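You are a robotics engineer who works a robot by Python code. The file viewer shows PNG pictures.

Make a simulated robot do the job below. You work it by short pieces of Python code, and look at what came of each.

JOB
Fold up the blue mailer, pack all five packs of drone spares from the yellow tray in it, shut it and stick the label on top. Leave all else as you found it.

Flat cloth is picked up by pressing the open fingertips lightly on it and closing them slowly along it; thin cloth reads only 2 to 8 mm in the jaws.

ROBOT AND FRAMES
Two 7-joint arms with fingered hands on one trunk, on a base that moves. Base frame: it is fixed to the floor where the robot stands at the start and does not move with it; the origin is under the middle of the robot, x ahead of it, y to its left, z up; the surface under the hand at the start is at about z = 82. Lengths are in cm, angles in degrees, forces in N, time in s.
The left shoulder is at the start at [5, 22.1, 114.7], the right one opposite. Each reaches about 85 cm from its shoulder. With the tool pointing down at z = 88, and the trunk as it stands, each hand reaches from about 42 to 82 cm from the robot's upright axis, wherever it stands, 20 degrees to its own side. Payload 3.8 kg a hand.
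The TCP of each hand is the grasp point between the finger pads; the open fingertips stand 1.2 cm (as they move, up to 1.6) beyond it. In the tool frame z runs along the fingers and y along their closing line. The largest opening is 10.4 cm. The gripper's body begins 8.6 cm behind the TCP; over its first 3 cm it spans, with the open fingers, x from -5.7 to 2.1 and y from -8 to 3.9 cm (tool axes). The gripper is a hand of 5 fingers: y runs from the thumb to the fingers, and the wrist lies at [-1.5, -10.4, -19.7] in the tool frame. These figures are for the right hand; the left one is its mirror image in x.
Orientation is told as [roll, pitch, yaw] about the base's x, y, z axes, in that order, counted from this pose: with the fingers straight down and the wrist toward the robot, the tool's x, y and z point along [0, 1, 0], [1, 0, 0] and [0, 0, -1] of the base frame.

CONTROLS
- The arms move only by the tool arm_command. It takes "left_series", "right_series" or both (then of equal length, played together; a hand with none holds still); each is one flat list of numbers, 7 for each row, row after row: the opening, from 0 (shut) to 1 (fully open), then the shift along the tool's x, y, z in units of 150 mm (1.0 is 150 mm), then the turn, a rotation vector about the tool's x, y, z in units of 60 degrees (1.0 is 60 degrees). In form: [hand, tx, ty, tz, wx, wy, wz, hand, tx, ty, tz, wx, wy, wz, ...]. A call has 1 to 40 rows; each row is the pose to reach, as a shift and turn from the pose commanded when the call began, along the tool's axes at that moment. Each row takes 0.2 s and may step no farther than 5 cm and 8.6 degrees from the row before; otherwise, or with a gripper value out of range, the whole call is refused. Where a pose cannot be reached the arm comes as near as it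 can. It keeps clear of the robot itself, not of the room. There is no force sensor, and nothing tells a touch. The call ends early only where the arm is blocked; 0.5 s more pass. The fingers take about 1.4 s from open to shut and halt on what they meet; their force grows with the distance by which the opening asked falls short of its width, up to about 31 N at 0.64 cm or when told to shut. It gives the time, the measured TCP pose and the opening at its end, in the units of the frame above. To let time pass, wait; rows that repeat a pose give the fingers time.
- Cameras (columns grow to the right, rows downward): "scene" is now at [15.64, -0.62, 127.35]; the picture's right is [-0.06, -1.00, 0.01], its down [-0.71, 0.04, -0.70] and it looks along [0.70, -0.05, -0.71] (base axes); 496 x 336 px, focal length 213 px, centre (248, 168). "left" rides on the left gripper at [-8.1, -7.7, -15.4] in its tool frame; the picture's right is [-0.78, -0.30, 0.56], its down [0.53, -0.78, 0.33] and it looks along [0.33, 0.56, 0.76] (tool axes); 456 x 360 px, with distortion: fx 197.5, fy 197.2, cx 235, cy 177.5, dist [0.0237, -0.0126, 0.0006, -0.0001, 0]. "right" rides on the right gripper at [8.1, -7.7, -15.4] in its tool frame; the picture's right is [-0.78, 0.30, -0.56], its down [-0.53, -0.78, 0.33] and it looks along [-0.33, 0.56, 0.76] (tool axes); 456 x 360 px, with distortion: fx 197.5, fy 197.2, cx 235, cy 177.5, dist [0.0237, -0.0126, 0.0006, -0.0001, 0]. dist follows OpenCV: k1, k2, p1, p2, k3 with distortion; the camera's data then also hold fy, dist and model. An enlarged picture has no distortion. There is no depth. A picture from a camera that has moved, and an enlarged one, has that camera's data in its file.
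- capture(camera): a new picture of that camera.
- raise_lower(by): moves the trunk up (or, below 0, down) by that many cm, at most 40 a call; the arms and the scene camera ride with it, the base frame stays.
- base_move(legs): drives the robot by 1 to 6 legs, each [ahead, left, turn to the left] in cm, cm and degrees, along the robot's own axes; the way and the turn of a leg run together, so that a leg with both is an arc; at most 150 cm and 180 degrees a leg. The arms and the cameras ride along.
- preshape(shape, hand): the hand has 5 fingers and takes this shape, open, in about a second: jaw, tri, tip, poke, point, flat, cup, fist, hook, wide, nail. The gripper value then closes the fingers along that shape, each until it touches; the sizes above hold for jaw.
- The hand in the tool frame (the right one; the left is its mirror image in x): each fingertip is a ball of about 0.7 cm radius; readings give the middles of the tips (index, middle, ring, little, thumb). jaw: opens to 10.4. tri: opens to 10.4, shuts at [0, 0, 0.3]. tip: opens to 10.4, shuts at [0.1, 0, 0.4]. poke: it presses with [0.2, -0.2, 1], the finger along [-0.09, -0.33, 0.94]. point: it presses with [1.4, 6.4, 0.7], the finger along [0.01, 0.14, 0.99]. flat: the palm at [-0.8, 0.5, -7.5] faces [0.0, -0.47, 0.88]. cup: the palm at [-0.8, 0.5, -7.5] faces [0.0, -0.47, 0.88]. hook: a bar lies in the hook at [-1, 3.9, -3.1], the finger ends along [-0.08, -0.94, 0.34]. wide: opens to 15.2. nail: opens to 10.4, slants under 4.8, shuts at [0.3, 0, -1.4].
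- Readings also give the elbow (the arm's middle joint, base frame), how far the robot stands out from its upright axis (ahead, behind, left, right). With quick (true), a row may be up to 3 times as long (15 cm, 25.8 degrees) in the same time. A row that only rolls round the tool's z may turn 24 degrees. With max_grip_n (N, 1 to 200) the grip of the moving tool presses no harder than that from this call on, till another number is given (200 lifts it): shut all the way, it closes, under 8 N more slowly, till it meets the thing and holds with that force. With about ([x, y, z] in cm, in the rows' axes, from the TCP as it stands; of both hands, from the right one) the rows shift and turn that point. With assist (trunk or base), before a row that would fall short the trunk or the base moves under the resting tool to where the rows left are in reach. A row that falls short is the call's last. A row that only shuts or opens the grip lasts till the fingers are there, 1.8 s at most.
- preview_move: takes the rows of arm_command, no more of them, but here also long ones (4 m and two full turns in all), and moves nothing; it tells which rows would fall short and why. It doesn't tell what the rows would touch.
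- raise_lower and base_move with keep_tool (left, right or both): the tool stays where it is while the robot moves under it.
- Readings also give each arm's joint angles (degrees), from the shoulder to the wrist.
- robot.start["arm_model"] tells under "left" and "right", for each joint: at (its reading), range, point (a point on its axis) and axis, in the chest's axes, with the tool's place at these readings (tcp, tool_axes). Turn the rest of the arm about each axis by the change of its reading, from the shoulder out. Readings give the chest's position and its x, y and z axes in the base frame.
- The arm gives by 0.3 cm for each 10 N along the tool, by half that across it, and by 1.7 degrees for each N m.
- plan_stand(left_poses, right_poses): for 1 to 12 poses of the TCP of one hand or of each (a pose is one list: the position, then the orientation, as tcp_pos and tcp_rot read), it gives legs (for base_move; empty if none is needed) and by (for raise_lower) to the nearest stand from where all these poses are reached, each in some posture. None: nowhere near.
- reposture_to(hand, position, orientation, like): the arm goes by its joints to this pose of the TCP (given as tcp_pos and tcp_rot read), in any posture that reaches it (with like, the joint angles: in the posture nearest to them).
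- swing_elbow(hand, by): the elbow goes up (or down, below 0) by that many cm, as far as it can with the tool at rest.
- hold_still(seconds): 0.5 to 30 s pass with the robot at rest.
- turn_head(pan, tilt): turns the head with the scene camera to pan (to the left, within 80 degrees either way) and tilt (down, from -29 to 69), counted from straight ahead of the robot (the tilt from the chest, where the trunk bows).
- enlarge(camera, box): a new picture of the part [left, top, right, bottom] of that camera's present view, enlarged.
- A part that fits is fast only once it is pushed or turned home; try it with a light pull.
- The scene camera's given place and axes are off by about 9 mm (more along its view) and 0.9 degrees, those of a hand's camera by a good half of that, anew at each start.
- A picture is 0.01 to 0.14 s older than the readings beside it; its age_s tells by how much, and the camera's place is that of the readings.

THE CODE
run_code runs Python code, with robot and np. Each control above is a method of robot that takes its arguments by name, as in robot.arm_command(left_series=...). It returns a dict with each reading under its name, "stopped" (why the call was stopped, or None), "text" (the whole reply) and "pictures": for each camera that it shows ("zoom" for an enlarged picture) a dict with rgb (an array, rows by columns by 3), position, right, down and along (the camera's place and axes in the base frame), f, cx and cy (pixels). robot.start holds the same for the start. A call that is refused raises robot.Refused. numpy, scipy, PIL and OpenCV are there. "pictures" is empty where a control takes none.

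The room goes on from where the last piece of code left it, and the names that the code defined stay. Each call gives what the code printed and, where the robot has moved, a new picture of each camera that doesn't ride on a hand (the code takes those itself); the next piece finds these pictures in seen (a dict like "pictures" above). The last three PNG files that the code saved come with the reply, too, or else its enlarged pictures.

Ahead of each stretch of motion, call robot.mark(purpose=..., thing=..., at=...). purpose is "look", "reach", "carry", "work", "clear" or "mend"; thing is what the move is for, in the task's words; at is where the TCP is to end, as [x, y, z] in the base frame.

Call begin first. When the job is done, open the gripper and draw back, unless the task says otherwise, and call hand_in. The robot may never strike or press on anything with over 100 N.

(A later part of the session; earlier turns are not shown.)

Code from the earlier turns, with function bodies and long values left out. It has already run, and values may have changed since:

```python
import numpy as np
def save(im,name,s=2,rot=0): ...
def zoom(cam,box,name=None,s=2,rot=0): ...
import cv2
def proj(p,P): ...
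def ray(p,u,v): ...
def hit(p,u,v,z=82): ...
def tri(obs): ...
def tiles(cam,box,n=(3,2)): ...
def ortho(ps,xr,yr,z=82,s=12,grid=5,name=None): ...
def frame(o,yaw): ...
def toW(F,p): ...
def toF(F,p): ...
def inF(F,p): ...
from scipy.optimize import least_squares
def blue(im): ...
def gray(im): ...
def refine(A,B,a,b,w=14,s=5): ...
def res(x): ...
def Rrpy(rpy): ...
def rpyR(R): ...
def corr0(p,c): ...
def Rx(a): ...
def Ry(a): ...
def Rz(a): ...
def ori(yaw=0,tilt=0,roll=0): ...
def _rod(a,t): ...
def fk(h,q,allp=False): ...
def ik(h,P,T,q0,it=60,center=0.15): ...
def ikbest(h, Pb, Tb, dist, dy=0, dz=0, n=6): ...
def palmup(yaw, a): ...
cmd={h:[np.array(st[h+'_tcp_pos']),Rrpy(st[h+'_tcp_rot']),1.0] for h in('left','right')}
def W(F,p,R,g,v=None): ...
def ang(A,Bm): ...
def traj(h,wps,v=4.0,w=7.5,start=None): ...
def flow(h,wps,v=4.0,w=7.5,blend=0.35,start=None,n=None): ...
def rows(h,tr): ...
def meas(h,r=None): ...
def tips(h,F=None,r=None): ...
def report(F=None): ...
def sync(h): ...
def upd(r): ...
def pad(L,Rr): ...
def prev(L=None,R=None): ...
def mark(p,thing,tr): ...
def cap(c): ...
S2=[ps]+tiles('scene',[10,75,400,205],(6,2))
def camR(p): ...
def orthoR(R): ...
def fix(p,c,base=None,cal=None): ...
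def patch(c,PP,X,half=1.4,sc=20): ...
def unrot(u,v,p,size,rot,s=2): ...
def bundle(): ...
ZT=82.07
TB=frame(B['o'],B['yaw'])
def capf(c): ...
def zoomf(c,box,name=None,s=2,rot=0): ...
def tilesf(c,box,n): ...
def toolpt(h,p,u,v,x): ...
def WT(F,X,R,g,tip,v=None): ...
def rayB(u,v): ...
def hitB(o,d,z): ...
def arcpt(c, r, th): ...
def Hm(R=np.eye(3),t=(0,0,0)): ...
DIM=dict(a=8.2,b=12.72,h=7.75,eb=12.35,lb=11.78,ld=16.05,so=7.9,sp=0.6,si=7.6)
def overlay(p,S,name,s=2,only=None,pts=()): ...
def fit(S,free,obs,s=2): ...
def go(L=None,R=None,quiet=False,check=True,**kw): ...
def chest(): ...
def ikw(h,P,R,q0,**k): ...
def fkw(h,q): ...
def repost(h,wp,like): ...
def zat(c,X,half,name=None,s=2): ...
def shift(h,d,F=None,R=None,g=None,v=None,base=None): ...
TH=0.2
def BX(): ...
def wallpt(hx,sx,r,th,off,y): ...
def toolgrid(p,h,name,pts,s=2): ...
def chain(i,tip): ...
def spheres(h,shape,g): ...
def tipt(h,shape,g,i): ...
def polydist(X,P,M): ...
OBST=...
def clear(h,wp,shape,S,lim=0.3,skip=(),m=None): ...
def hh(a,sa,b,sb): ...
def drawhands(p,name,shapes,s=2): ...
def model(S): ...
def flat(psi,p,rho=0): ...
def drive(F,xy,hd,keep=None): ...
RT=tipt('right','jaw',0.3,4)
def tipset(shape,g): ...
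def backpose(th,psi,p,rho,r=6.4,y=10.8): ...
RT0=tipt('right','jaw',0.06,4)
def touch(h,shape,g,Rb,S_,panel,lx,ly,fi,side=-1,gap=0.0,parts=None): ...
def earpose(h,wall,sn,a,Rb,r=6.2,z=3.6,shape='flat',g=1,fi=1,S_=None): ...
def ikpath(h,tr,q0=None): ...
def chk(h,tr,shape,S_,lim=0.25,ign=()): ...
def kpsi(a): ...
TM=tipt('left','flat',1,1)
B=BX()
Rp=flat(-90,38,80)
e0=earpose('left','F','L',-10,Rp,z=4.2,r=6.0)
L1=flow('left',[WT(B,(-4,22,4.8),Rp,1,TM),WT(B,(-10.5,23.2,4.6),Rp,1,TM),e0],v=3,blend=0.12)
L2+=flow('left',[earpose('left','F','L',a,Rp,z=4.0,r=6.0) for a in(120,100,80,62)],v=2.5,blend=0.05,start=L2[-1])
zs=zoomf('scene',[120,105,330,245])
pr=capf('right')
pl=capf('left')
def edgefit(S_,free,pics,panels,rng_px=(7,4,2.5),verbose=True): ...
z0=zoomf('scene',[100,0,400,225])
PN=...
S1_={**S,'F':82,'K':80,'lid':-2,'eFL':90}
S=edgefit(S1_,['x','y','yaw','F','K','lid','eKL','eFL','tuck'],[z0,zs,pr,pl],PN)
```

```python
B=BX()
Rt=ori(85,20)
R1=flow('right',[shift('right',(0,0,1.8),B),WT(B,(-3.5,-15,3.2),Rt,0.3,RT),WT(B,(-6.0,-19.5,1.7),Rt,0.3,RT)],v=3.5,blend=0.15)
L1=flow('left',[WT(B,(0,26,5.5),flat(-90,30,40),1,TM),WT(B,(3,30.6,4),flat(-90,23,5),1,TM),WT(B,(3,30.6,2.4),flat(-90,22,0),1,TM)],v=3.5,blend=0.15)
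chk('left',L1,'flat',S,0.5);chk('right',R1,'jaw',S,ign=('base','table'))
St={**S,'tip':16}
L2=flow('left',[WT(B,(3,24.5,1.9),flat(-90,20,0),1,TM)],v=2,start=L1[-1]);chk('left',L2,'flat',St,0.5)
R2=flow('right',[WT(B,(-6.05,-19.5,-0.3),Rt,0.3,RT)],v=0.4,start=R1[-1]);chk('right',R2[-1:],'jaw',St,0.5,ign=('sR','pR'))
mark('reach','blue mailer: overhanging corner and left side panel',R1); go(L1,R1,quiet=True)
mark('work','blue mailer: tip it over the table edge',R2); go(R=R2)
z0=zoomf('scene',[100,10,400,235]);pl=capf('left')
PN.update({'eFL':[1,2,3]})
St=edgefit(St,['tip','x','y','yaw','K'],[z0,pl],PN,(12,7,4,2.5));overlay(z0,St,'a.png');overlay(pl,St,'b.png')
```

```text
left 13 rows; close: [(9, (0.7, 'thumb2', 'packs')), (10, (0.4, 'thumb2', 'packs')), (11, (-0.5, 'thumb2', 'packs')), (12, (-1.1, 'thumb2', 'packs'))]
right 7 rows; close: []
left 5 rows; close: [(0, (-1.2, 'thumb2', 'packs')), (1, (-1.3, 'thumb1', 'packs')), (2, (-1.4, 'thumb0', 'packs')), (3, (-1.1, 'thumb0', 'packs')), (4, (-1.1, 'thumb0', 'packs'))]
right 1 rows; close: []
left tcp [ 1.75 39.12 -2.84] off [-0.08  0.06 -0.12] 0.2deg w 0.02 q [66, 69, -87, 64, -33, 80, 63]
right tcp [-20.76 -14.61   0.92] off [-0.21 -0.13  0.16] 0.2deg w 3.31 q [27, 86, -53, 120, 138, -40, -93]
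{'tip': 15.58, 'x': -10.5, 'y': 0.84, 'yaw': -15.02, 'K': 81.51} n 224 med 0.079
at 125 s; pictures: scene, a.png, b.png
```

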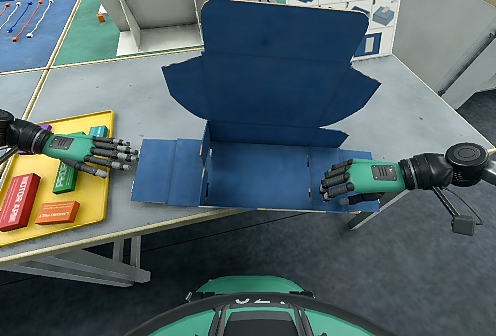

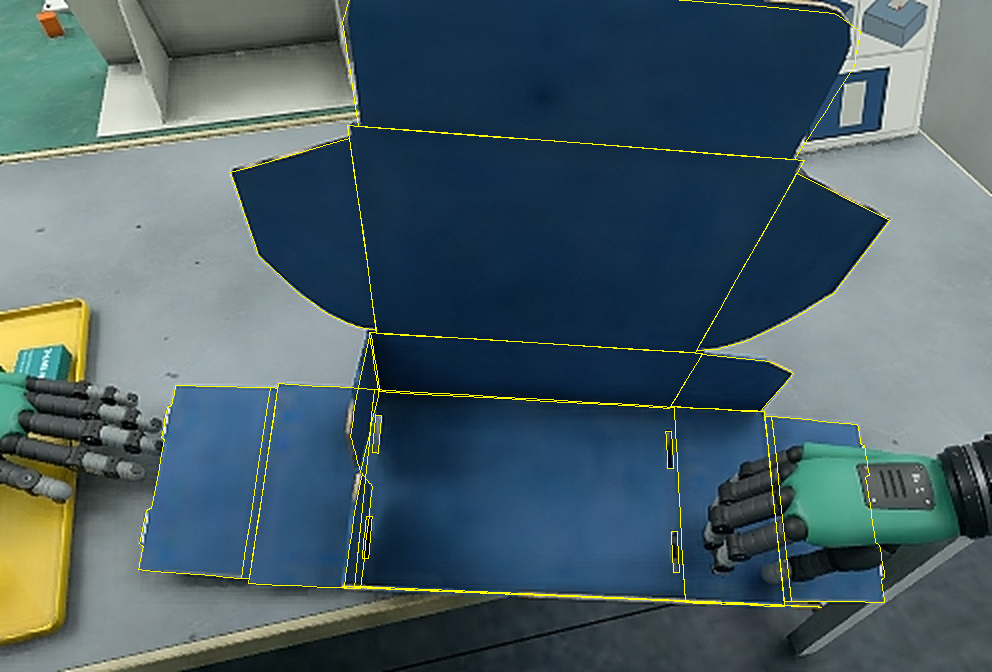

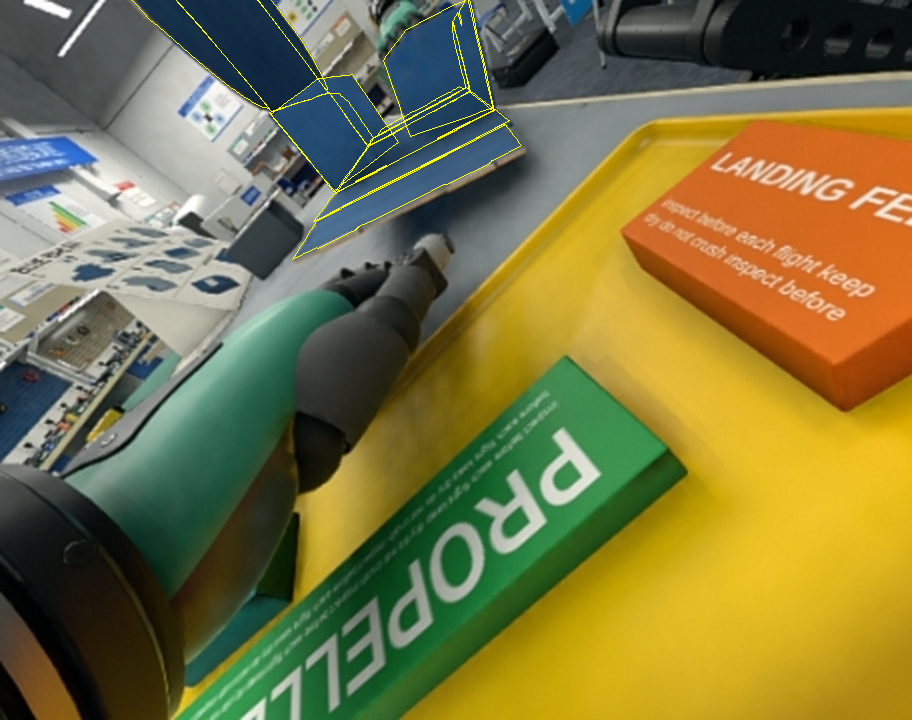

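```python
PS=tilesf('scene',[0,105,130,245],(2,3))
ortho([inF(TB,p) for p in PS],(-18,26),(32,66),2.5,24,name='a.png');
ortho([inF(TB,fix(p,'scene',S2[0])) for p in S2],(-18,26),(32,66),2.5,24,name='b.png');
for n,uv in[('orange top far',(623,232)),('orange top',(832,362)),('green top1',(566,355)),('green top2',(668,441))]: print(n,[toF(TB,hit(pl,uv[0]/2,uv[1]/2,ZT+z)).round(1).tolist() for z in(2,2.5,3)])
for w in L2: print([c for c in clear('left',w,'flat',St,0.5) if c[2]!='packs'])
```

```text
orange top far [[-7.9, 42.6, 2.0], [-7.6, 43.3, 2.5], [-7.4, 44.0, 3.0]]
orange top [[-7.0, 49.4, 2.0], [-6.7, 49.7, 2.5], [-6.5, 49.9, 3.0]]
green top1 [[-4.0, 45.0, 2.0], [-4.0, 45.5, 2.5], [-3.9, 46.0, 3.0]]
green top2 [[-4.1, 48.7, 2.0], [-4.1, 48.9, 2.5], [-4.1, 49.2, 3.0]]
[]
[(0.9, 'thumb2', 'tray')]
[(0.7, 'thumb1', 'tray')]
[(0.3, 'index1', 'iL-'), (0.5, 'index2', 'iL-'), (0.5, 'thumb1', 'tray')]
[(0.1, 'index1', 'iL-'), (0.5, 'index2', 'iL-'), (0.5, 'middle1', 'iL-'), (0.5, 'thumb1', 'tray')]
at 125 s; pictures: a.png, b.png
```

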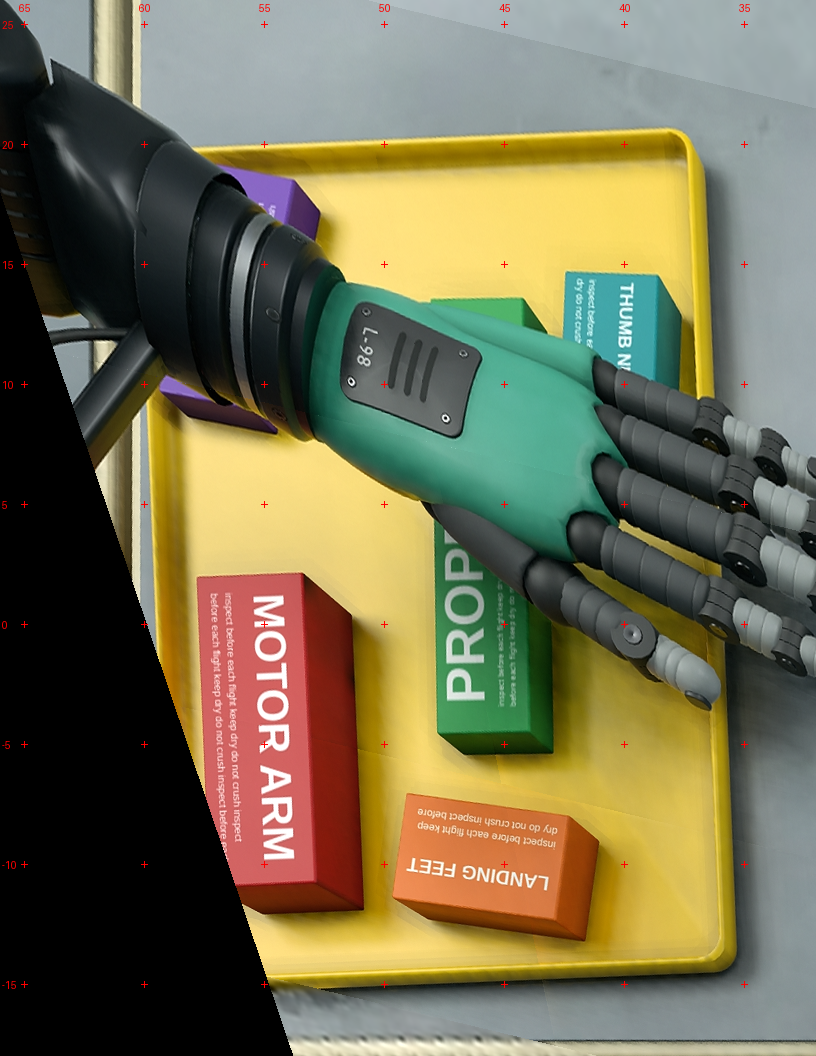

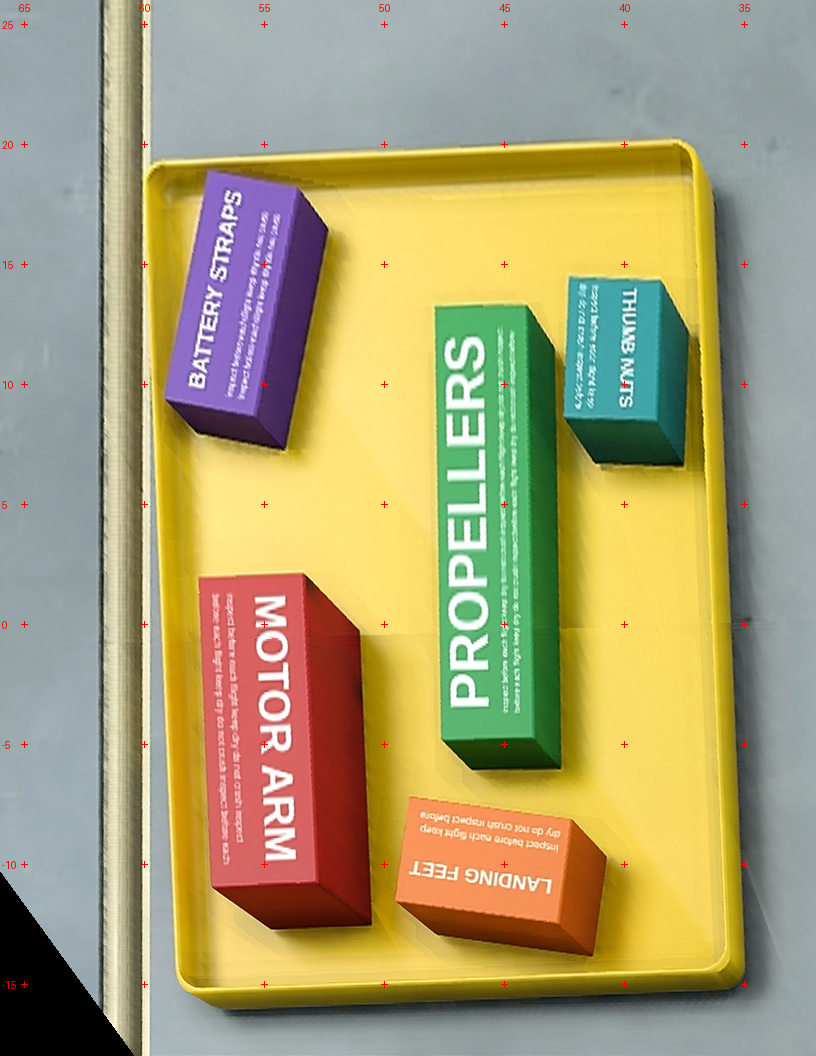

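```python
OBST.pop('packs');OBST.update({'red':((-11,53,0),(2.2,58,2.7)),'green':((-4.3,44,0),(14.5,48.6,1.9)),'teal':((9,38.8,0),(15.3,43,2.1)),'orange':((-12.5,42.5,0),(-6.7,50,2.3)),'purple':((8.5,53.5,0),(19.3,59.5,2.4))})
S.update(x=St['x'],y=St['y'],yaw=St['yaw']);B=BX()
def chk(h,tr,shape,S_,lim=0.25,ign=(),hard=-0.25):
    m=model(S_);o=[]
    for i,w in enumerate(tr):
        c=[k for k in clear(h,w,shape,S_,lim,m=m) if not k[2].startswith(tuple(ign)+('@',))]
        if c:o.append((i,c[0]))
    print(h,len(tr),'rows; close:',o)
    if any(c[0]<hard for i,c in o): raise RuntimeError('NOT MOVED: clearance')
L2=flow('left',[WT(B,(3,25.2,1.9),flat(-90,21,0),1,TM)],v=2);chk('left',L2,'flat',St,0.5)
Rh=ori(78,10)
R3=flow('right',[shift('right',(0.2,0,2.6),B),WT(B,(0,-9,5.0),ori(80,14),0.1,RT0),WT(B,(1,-3.5,4.0),Rh,0.06,RT0)],v=3.5,blend=0.15)
R3+=traj('right',[WT(B,(1,-3.5,1.1),Rh,0.06,RT0,0.75),WT(B,(1,-3.5,0.4),Rh,0.06,RT0,0.35)],start=R3[-1])
chk('right',R3[3:7],'jaw',{**S,'tip':13});chk('right',R3[-3:-2],'jaw',S,ign=('base','table'))
def sidepose(h,sn,a,Rb,r=4.6,x=2.5):
    k=1 if sn=='L' else -1
    return touch(h,'flat',1,Rb,{**S,'s'+sn:a},'i'+sn,r,-k*x,1,parts=('index','middle','ring','little'))
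L3=flow('left',[sidepose('left','L',a,flat(-90,np.interp(a,[20,95],[19,12]),0)) for a in list(range(22,95,8))+[95]],v=2.2,blend=0.1,start=L2[-1])
print(toF(B,L3[0][0]+L3[0][1]@TM).round(1),toF(B,L3[-1][0]+L3[-1][1]@TM).round(1))
chk('left',L3,'flat',S,ign=('iL','sL','pL'))
mark('reach','blue mailer: left side panel',L2); go(L2,quiet=True)
mark('reach','blue mailer: hold the base',R3); go(R=R3,quiet=True)
mark('work','blue mailer: raise the left side wall',L3); go(L3)
z0=zoomf('scene',[100,60,360,236]);pl=capf('left');pr=capf('right')
S.update(sL=86,pL=8,iL=8)
overlay(z0,S,'a.png');overlay(pr,S,'b.png');overlay(pl,S,'c.png')
```

```text
left 5 rows; close: [(1, (0.9, 'thumb2', 'tray')), (2, (0.8, 'thumb2', 'tray')), (3, (0.5, 'index2', 'iL-')), (4, (0.3, 'index1', 'iL-'))]
right 4 rows; close: []
right 1 rows; close: []
[ 2.8 25.2  2.6] [ 2.5 12.4 13.2]
left 11 rows; close: []
left tcp [-3.65 20.67  6.6 ] off [0.05 0.08 0.08] 0.2deg w 0.02 q [68, 73, -82, 99, -31, 60, 83]
right tcp [-9.98 -1.91  1.62] off [-0.01 -0.04  0.74] 0.4deg w 0.72 q [48, 54, -63, 117, 80, -46, -28]
at 133 s; pictures: scene, a.png, b.png, c.png
```

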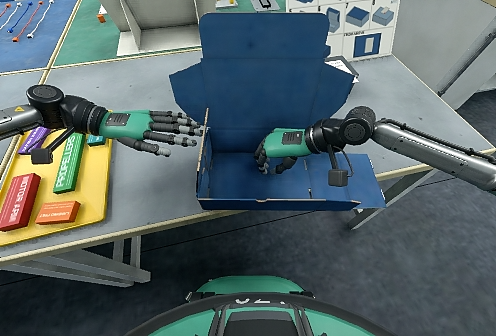

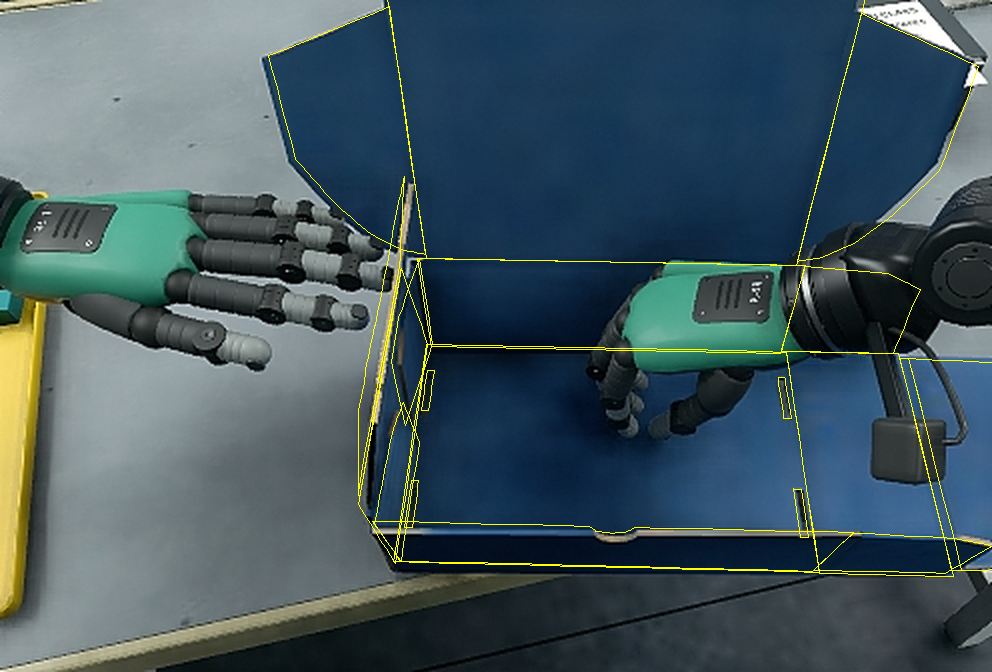

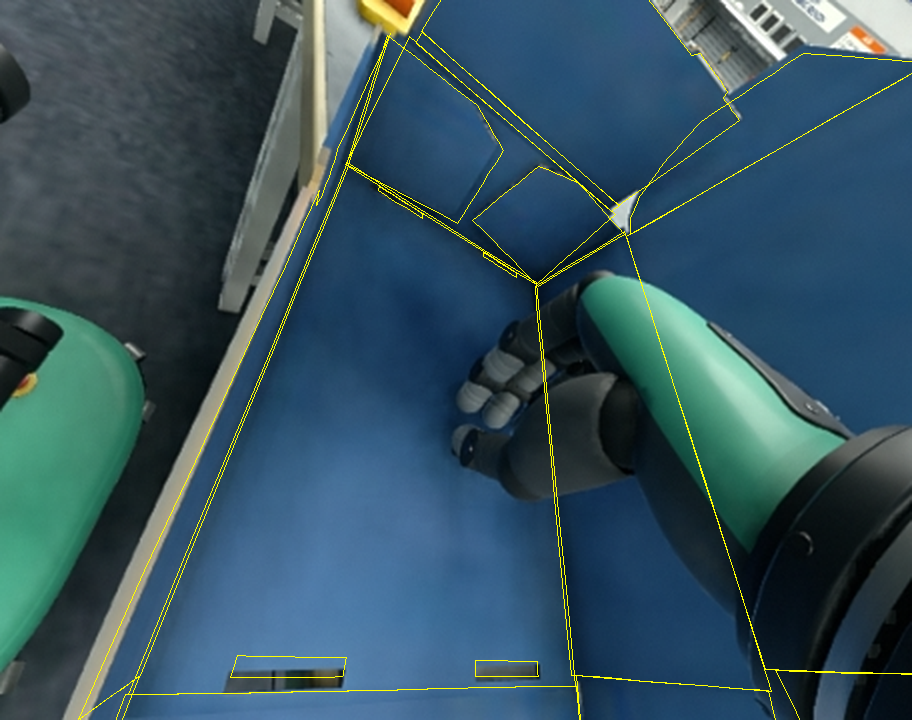

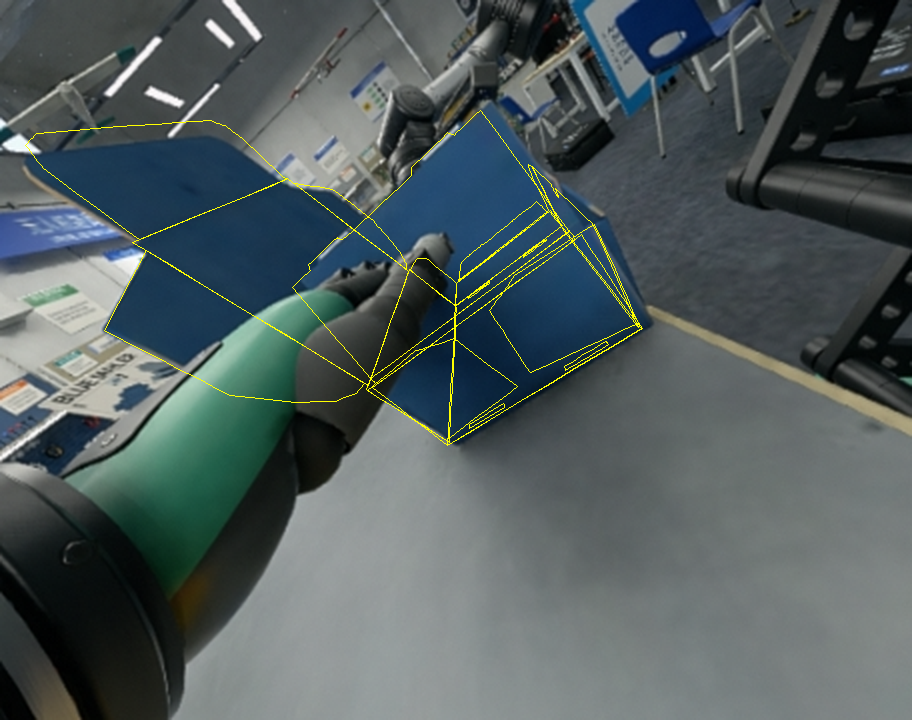

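```python
S=edgefit(S,['x','y','yaw','sL','F','K'],[z0,pr,pl],{'iL':[1,2,6,10,11],'sL':[1,3],'F':[2,7],'iR':[1,2,6,10,11],'eFR':[1,2,3],'dL':[2,3,4,5],'dR':[2,3,4,5],'slot-1-1':None,'slot1-1':None},(9,5,2.5));B=BX()
GJ=0.63;JM=tipt('left','jaw',GJ,1)
pre=WT(B,(0,25.8,12.8),ori(-90,55),1.0,JM)
L4=flow('left',[WT(B,(2,18,13.3),flat(-90,6,0),1,TM),WT(B,(1,23.5,15),flat(-90,-5,0),1,TM),pre],v=3,blend=0.15)
chk('left',L4[-3:],'flat',{**S,'sL':50,'pL':2,'iL':2});chk('left',[pre],'jaw',{**S,'sL':48,'pL':2,'iL':2})
mark('clear','blue mailer: left side wall',L4); go(L4,quiet=True)
robot.mark(purpose='reach',thing='blue mailer: left inner wall',at=[float(x) for x in pre[0]])
upd(robot.preshape(shape='jaw',hand='left'));report(B)
z0=zoomf('scene',[100,60,360,236]);pl=capf('left');pr=capf('right')
S.update(sL=52,pL=1,iL=1)
overlay(z0,S,'a.png');overlay(pr,S,'b.png');overlay(pl,S,'c.png')
```

```text
{'x': -10.83, 'y': 0.77, 'yaw': -13.66, 'sL': 87.55, 'F': 82.44, 'K': 80.22} n 262 med 0.107
left 3 rows; close: []
left 1 rows; close: []
left tcp [-1.25 28.47  9.82] off [-0.15  0.06  0.05] 0.3deg w 10.02 q [55, 78, -78, 86, -1, 84, 60]
right tcp [ 1.47 -2.39  1.65] off [ 0.01 -0.03  0.77] 0.4deg w 0.67 q [48, 54, -63, 117, 80, -46, -27]
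at 135 s; pictures: scene, a.png, b.png, c.png
```

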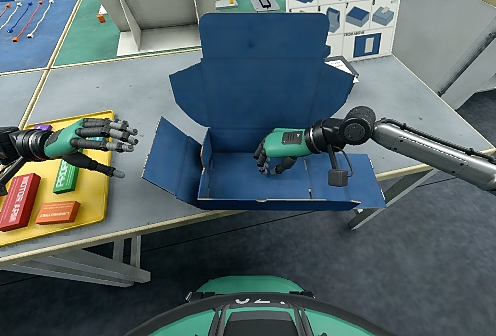

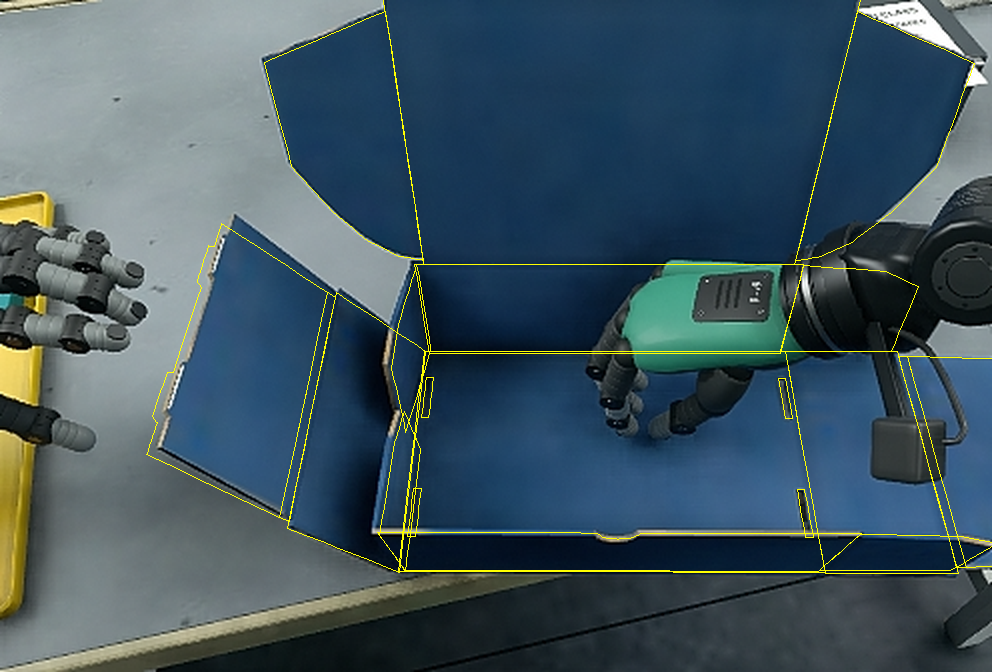

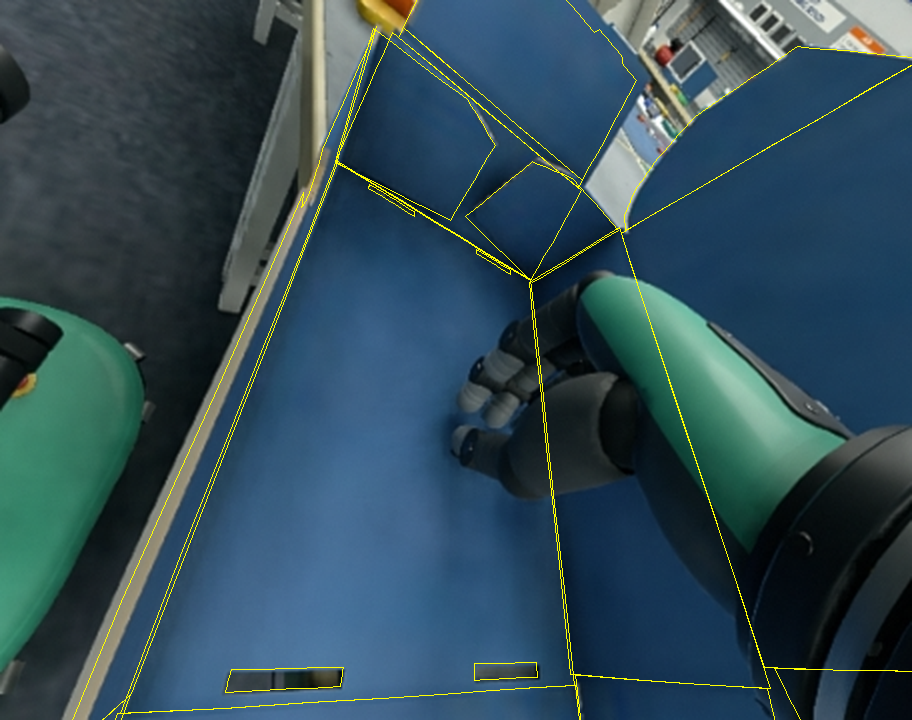

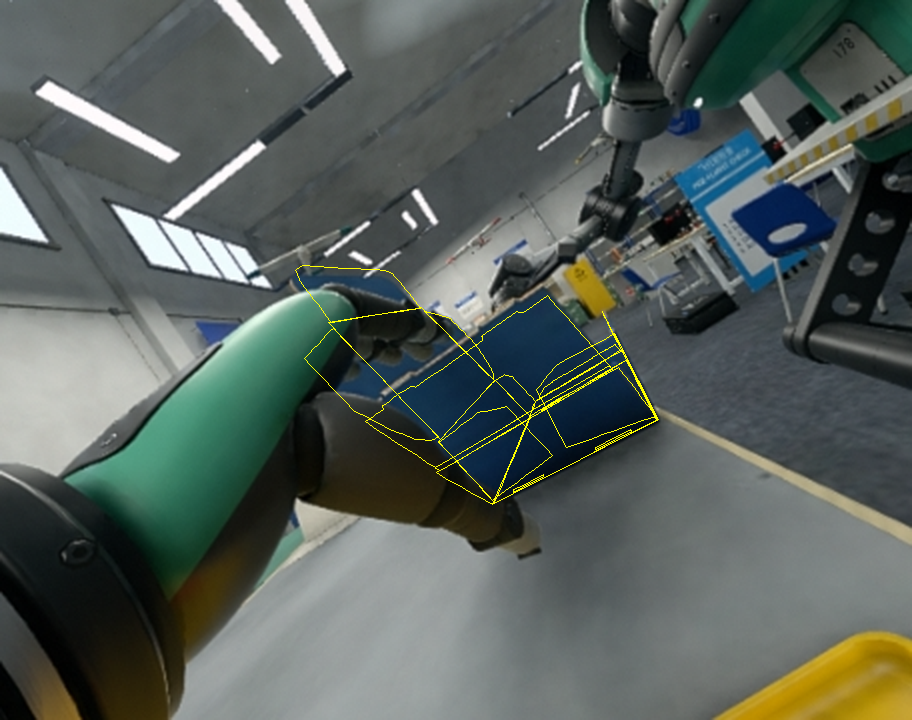

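```python
S.update(sL=55);S=edgefit(S,['x','y','yaw','sL','F','K','eKL','eFL','iL'],[z0,pr],{'iL':[1,2,6,10,11],'sL':[1,3],'F':[2,7],'iR':[1,2,6,10,11],'eFR':[1,2,3],'dL':[2,3,4,5],'dR':[2,3,4,5],'slot-1-1':None,'slot1-1':None,'eKL':[1,2,3],'eFL':[1,2,3]},(7,4,2.5));B=BX()
def rollpose(h,s,phi,rho,g,tilt=None,x=0.0):
    k=1 if h=='left' else -1;D=DIM
    u=lambda a:np.array([np.cos(np.radians(a)),np.sin(np.radians(a))]);no=lambda a:np.array([np.sin(np.radians(a)),-np.cos(np.radians(a))])
    H0=np.array([D['b'],0.1]);H2=H0+D['so']*u(s)+D['sp']*u(s+phi/2);Fp=H2+rho*u(s+phi)+0.85*no(s+phi)
    ft,tt=tipt(h,'jaw',g,1),tipt(h,'jaw',g,4);dist=np.hypot(ft[1]-tt[1],ft[2]-tt[2]);zt=None
    if tilt is None:
        A=H0+0.88*no(s);w=Fp-A;al=w@u(s);pe=w@no(s);zt=al-np.sqrt(max(dist**2-pe**2,0));Tp=A+zt*u(s);d=Fp-Tp
        tilt=np.degrees(np.arctan2(d[1],-d[0])+np.arctan2(ft[2]-tt[2],ft[1]-tt[1]))
    return WT(B,(x,k*Fp[0],Fp[1]),ori(-90*k,tilt),g,ft),round(float(tilt),1),None if zt is None else round(float(zt),1)
RP=[(50,0,5.8,.63,55),(60,4,5.8,.63,55),(72,6,5.8,.63,56),(84,10,5.8,.63,57),(90,22,5.8,.63,57),(90,38,5.8,.63,57),(90,50,5.8,.63,None),(90,65,5.8,.63,None),(90,80,5.8,.63,None),(90,92,5.8,.61,None),(90,105,5.8,.57,None),(90,118,5.8,.515,None),(90,130,5.7,.45,None),(90,142,5.6,.375,None),(90,154,5.5,.285,None),(90,166,5.4,.18,None),(90,178,5.3,.085,None)]
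for a in RP:
    wp,t,zt=rollpose('left',*a);Sx={**S,'sL':a[0],'pL':a[1]/2,'iL':a[1]/2,'eKL':90,'K':83}
    print(a,t,zt,[c for c in clear('left',wp,'jaw',Sx,0.3) if not(c[1].endswith('T') and c[0]>-0.15)][:4],hh(wp,'jaw',cmd['right'],'jaw')[0])
print(ikpath('left',[rollpose('left',*a)[0] for a in RP]))
```

```text
{'x': -10.73, 'y': 0.78, 'yaw': -13.77, 'sL': 55.3, 'F': 81.77, 'K': 80.47, 'eKL': 81.38, 'eFL': 88.09, 'iL': 3.61} n 239 med 0.065
(50, 0, 5.8, 0.63, 55) 55.0 None [(-0.7, 'middle2', 'iL-'), (-0.1, 'index2', 'iL-'), (-0.1, 'ring2', 'iL-')] 21.4
(60, 4, 5.8, 0.63, 55) 55.0 None [(-0.3, 'middle2', 'iL-'), (0.2, 'index2', 'iL-'), (0.2, 'ring2', 'iL-')] 19.7
(72, 6, 5.8, 0.63, 56) 56.0 None [(0.1, 'middle2', 'iL-')] 17.2
(84, 10, 5.8, 0.63, 57) 57.0 None [] 14.1
(90, 22, 5.8, 0.63, 57) 57.0 None [] 11.4
(90, 38, 5.8, 0.63, 57) 57.0 None [] 9.7
(90, 50, 5.8, 0.63, None) 52.5 6.5 [] 8.5
(90, 65, 5.8, 0.63, None) 41.9 6.4 [] 7.2
(90, 80, 5.8, 0.63, None) 33.2 5.9 [] 6.1
(90, 92, 5.8, 0.61, None) 25.7 5.7 [] 5.4
(90, 105, 5.8, 0.57, None) 16.2 5.7 [] 4.7
(90, 118, 5.8, 0.515, None) 1.3 6.2 [] 4.1
(90, 130, 5.7, 0.45, None) 1.3 5.1 [(0.3, 'thumb2', 'sL-')] 4.3
(90, 142, 5.6, 0.375, None) 1.5 4.2 [] 4.6
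(90, 154, 5.5, 0.285, None) 1.6 3.5 [(-0.2, 'thumbT', 'sL-')] 5.2
(90, 166, 5.4, 0.18, None) 2.0 2.9 [(-0.2, 'thumbT', 'sL-')] 5.9
(90, 178, 5.3, 0.085, None) 2.6 2.6 [] 6.8
([(np.float64(0.0), 36), (np.float64(0.0), 40), (np.float64(0.0), 45), (np.float64(0.0), 43), (np.float64(0.0), 41), (np.float64(0.0), 40), (np.float64(0.0), 38), (np.float64(0.0), 33), (np.float64(0.0), 30), (np.float64(0.0), 28), (np.float64(0.0), 26), (np.float64(0.0), 24), (np.float64(0.0), 25), (np.float64(0.0), 26), (np.float64(0.0), 26), (np.float64(0.0), 26), (np.float64(0.0), 27)], array([ 71.,  62., -83., 117., -80.,  51., 133.]))
at 135 s; pictures: none, as the robot has not moved
```

```python
def rollpose(h,s,phi,rho,tilt,g=None,x=0.0,dy=0.0):
    k=1 if h=='left' else -1;D=DIM
    u=lambda a:np.array([np.cos(np.radians(a)),np.sin(np.radians(a))]);no=lambda a:np.array([np.sin(np.radians(a)),-np.cos(np.radians(a))])
    H0=np.array([D['b'],0.1]);H2=H0+D['so']*u(s)+D['sp']*u(s+phi/2);Fp=H2+rho*u(s+phi)+0.85*no(s+phi)
    if g is None:
        pe=D['b']+0.9-Fp[0];g=(pe/np.cos(np.radians(tilt))-1.5)/10.4
    return WT(B,(x,k*(Fp[0]+dy),Fp[1]),ori(-90*k,tilt),float(max(g,0)),tipt(h,'jaw',g,1))
RP1=[(46,0,6.3,55,.63),(58,4,6.3,55,.63),(72,6,6.1,56,.63),(84,10,5.9,57,.63),(90,22,5.8,57,.63),(90,38,5.8,57,.63),(90,50,5.8,52),(90,65,5.8,42),(90,80,5.8,33),(90,92,5.8,26),(90,105,5.8,18)]
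RP2=[(90,118,5.8,11),(90,130,5.7,6),(90,142,5.6,3),(90,154,5.5,2),(90,166,5.4,2),(90,178,5.3,2)]
print([round(rollpose('left',*a)[2],2) for a in RP1+RP2])
w0=rollpose('left',*RP1[0])
L5=traj('left',[(w0[0]+toW(frame((0,0,0),B['yaw']),(0,1.2,0.3)),w0[1],0.7,0.6)])
L5+=flow('left',[rollpose('left',*a) for a in RP1],v=1.6,w=6,blend=0.05,start=L5[-1])
mark('work','blue mailer: roll the left inner wall over',L5); go(L5)
z0=zoomf('scene',[130,100,330,235]);pl=capf('left');pr=capf('right')
S.update(sL=90,pL=52,iL=52,eKL=90,eFL=90)
overlay(z0,S,'a.png');overlay(pr,S,'b.png');overlay(pl,S,'c.png');print(tips('left',B).round(2))
```

```text
[0.63, 0.63, 0.63, 0.63, 0.63, 0.63, 0.64, 0.65, 0.64, 0.62, 0.58, 0.54, 0.47, 0.39, 0.3, 0.2, 0.1]
left tcp [-9.4  10.97  6.97] off [-0.    0.13  0.06] 0.5deg w 5.99 q [86, 66, -99, 118, -52, 39, 112]
right tcp [-9.99 -1.95  1.67] off [-0.02 -0.08  0.79] 0.4deg w 0.43 q [48, 54, -63, 117, 80, -46, -28]
[[-1.69  6.5   7.7 ]
 [ 0.02  6.55  7.8 ]
 [ 1.76  6.58  8.12]
 [ 3.18  6.87  9.34]
 [-1.19 13.74  5.53]]
at 141 s; pictures: scene, a.png, b.png, c.png
```

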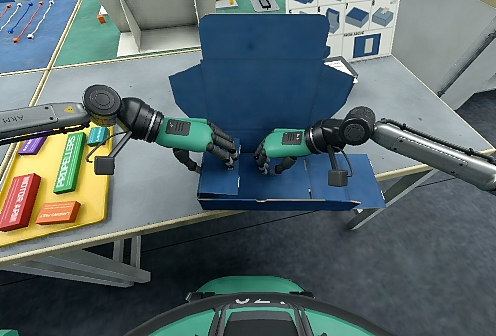

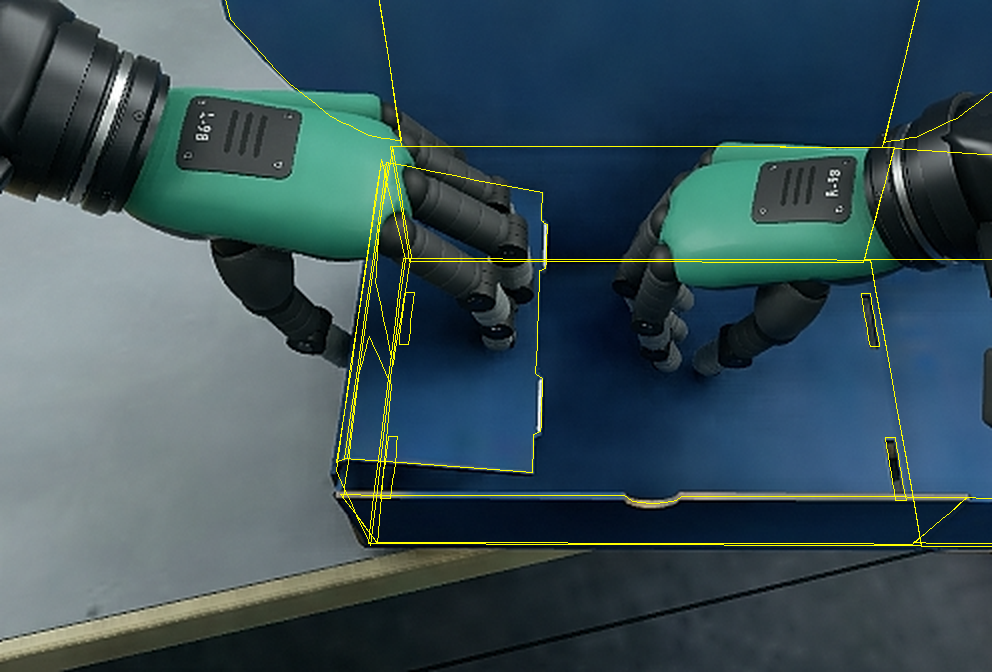

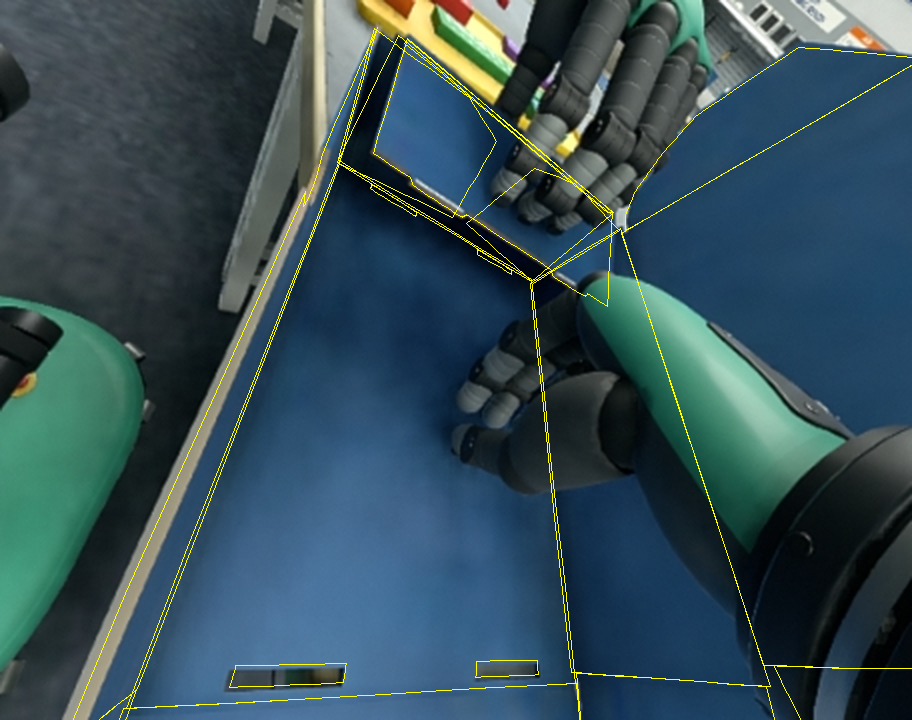

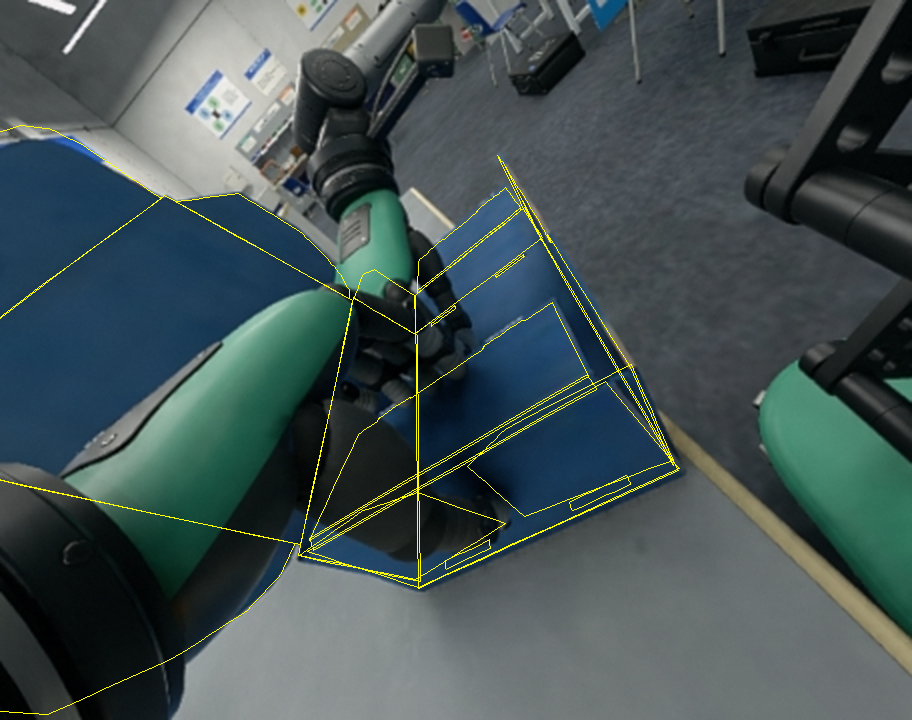

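```python
RPb=[(90,a,np.interp(a,[105,178],[5.8,5.3]),np.interp(a,[105,118,130,142,154],[18,11,6,3,2])) for a in(114,122,130,138,146,153,160,166,172,178)]
L6=[rollpose('left',*a)[:3] for a in RPb];print([round(w[2],2) for w in L6])
L6+=[(L6[-1][0],L6[-1][1],0.04)]*2
mark('work','blue mailer: press the left inner wall home',L6); go(L6)
z0=zoomf('scene',[165,125,285,220],'a.png');pr=zoomf('right',[150,0,330,160],'b.png');pl=capf('left')
S.update(pL=90,iL=90)
overlay(pl,S,'c.png');print(tips('left',B).round(2))
```

```text
[0.55, 0.51, 0.47, 0.42, 0.36, 0.31, 0.25, 0.2, 0.15, 0.1]
left tcp [-9.1  12.21  4.91] off [-0.23 -0.8   1.81] 3.3deg w 5.55 q [93, 62, -106, 118, -68, 41, 128]
right tcp [-10.    -1.94   1.64] off [-0.04 -0.07  0.76] 0.7deg w 0.69 q [48, 54, -63, 116, 80, -45, -28]
[[-1.69  7.47  4.95]
 [-0.06  7.21  4.97]
 [ 1.72  7.67  5.27]
 [ 3.03  8.42  6.46]
 [-1.13 14.25  4.44]]
at 150 s; pictures: scene, a.png, b.png, c.png
```

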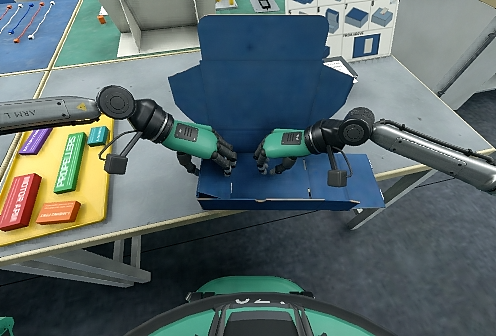

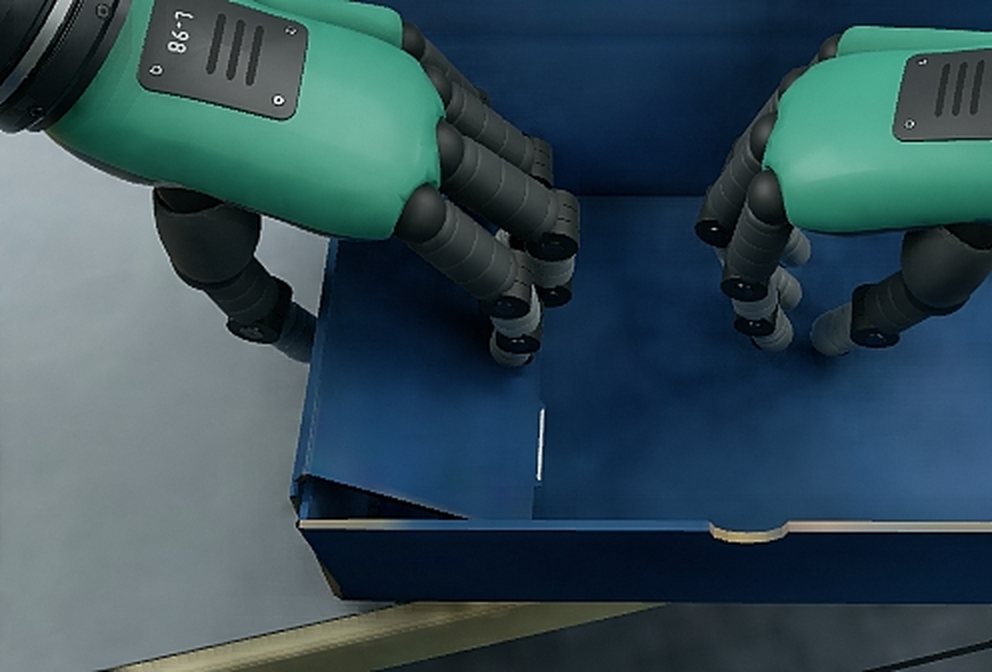

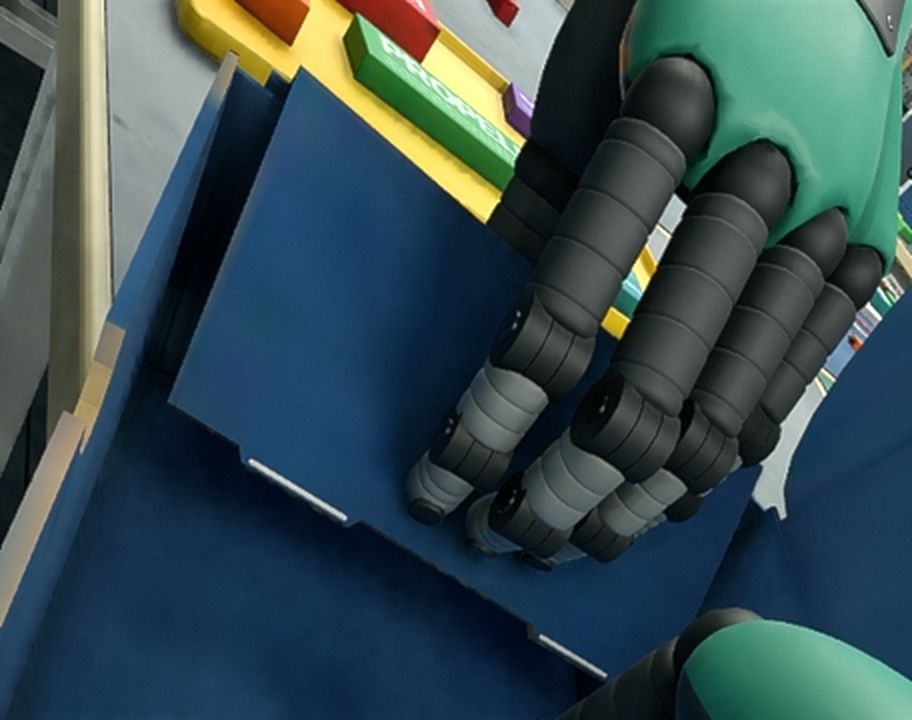

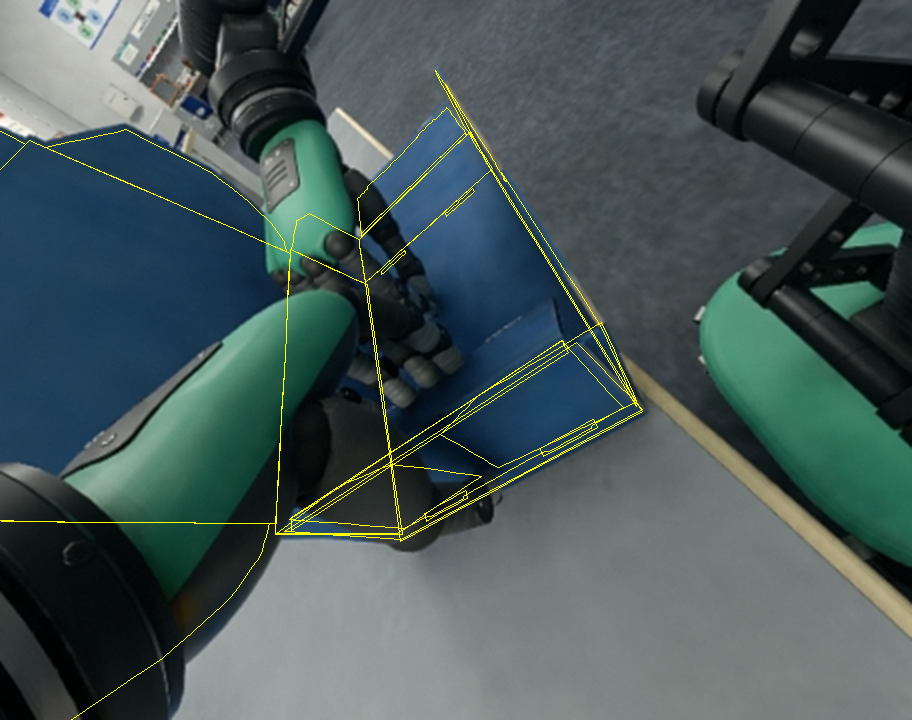

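```python
zj=zoom('right',[155,5,235,68]);zk=zoom('scene',[188,180,236,213])
w=rollpose('left',90,120,5.8,10)
L7=traj('left',[(w[0],w[1],0.56,0.8)])
mark('mend','blue mailer: left inner wall',L7); go(L7,check=False)
save(zj['rgb'],'a.png');save(zk['rgb'],'b.png')
zj2=zoomf('right',[155,5,235,68],'c.png');print(tips('left',B).round(2))
```

```text
left tcp [-9.41 11.14  5.84] off [-0.04  0.18 -0.09] 0.3deg w 5.72 q [91, 63, -103, 118, -63, 40, 125]
right tcp [-9.77 -1.81  1.59] off [0.19 0.06 0.71] 0.4deg w 0.76 q [48, 54, -63, 117, 80, -46, -28]
[[-1.77  6.57  6.13]
 [-0.09  6.46  6.21]
 [ 1.7   6.6   6.46]
 [ 3.04  7.23  7.63]
 [-1.17 13.62  4.95]]
at 154 s; pictures: scene, a.png, b.png, c.png
```

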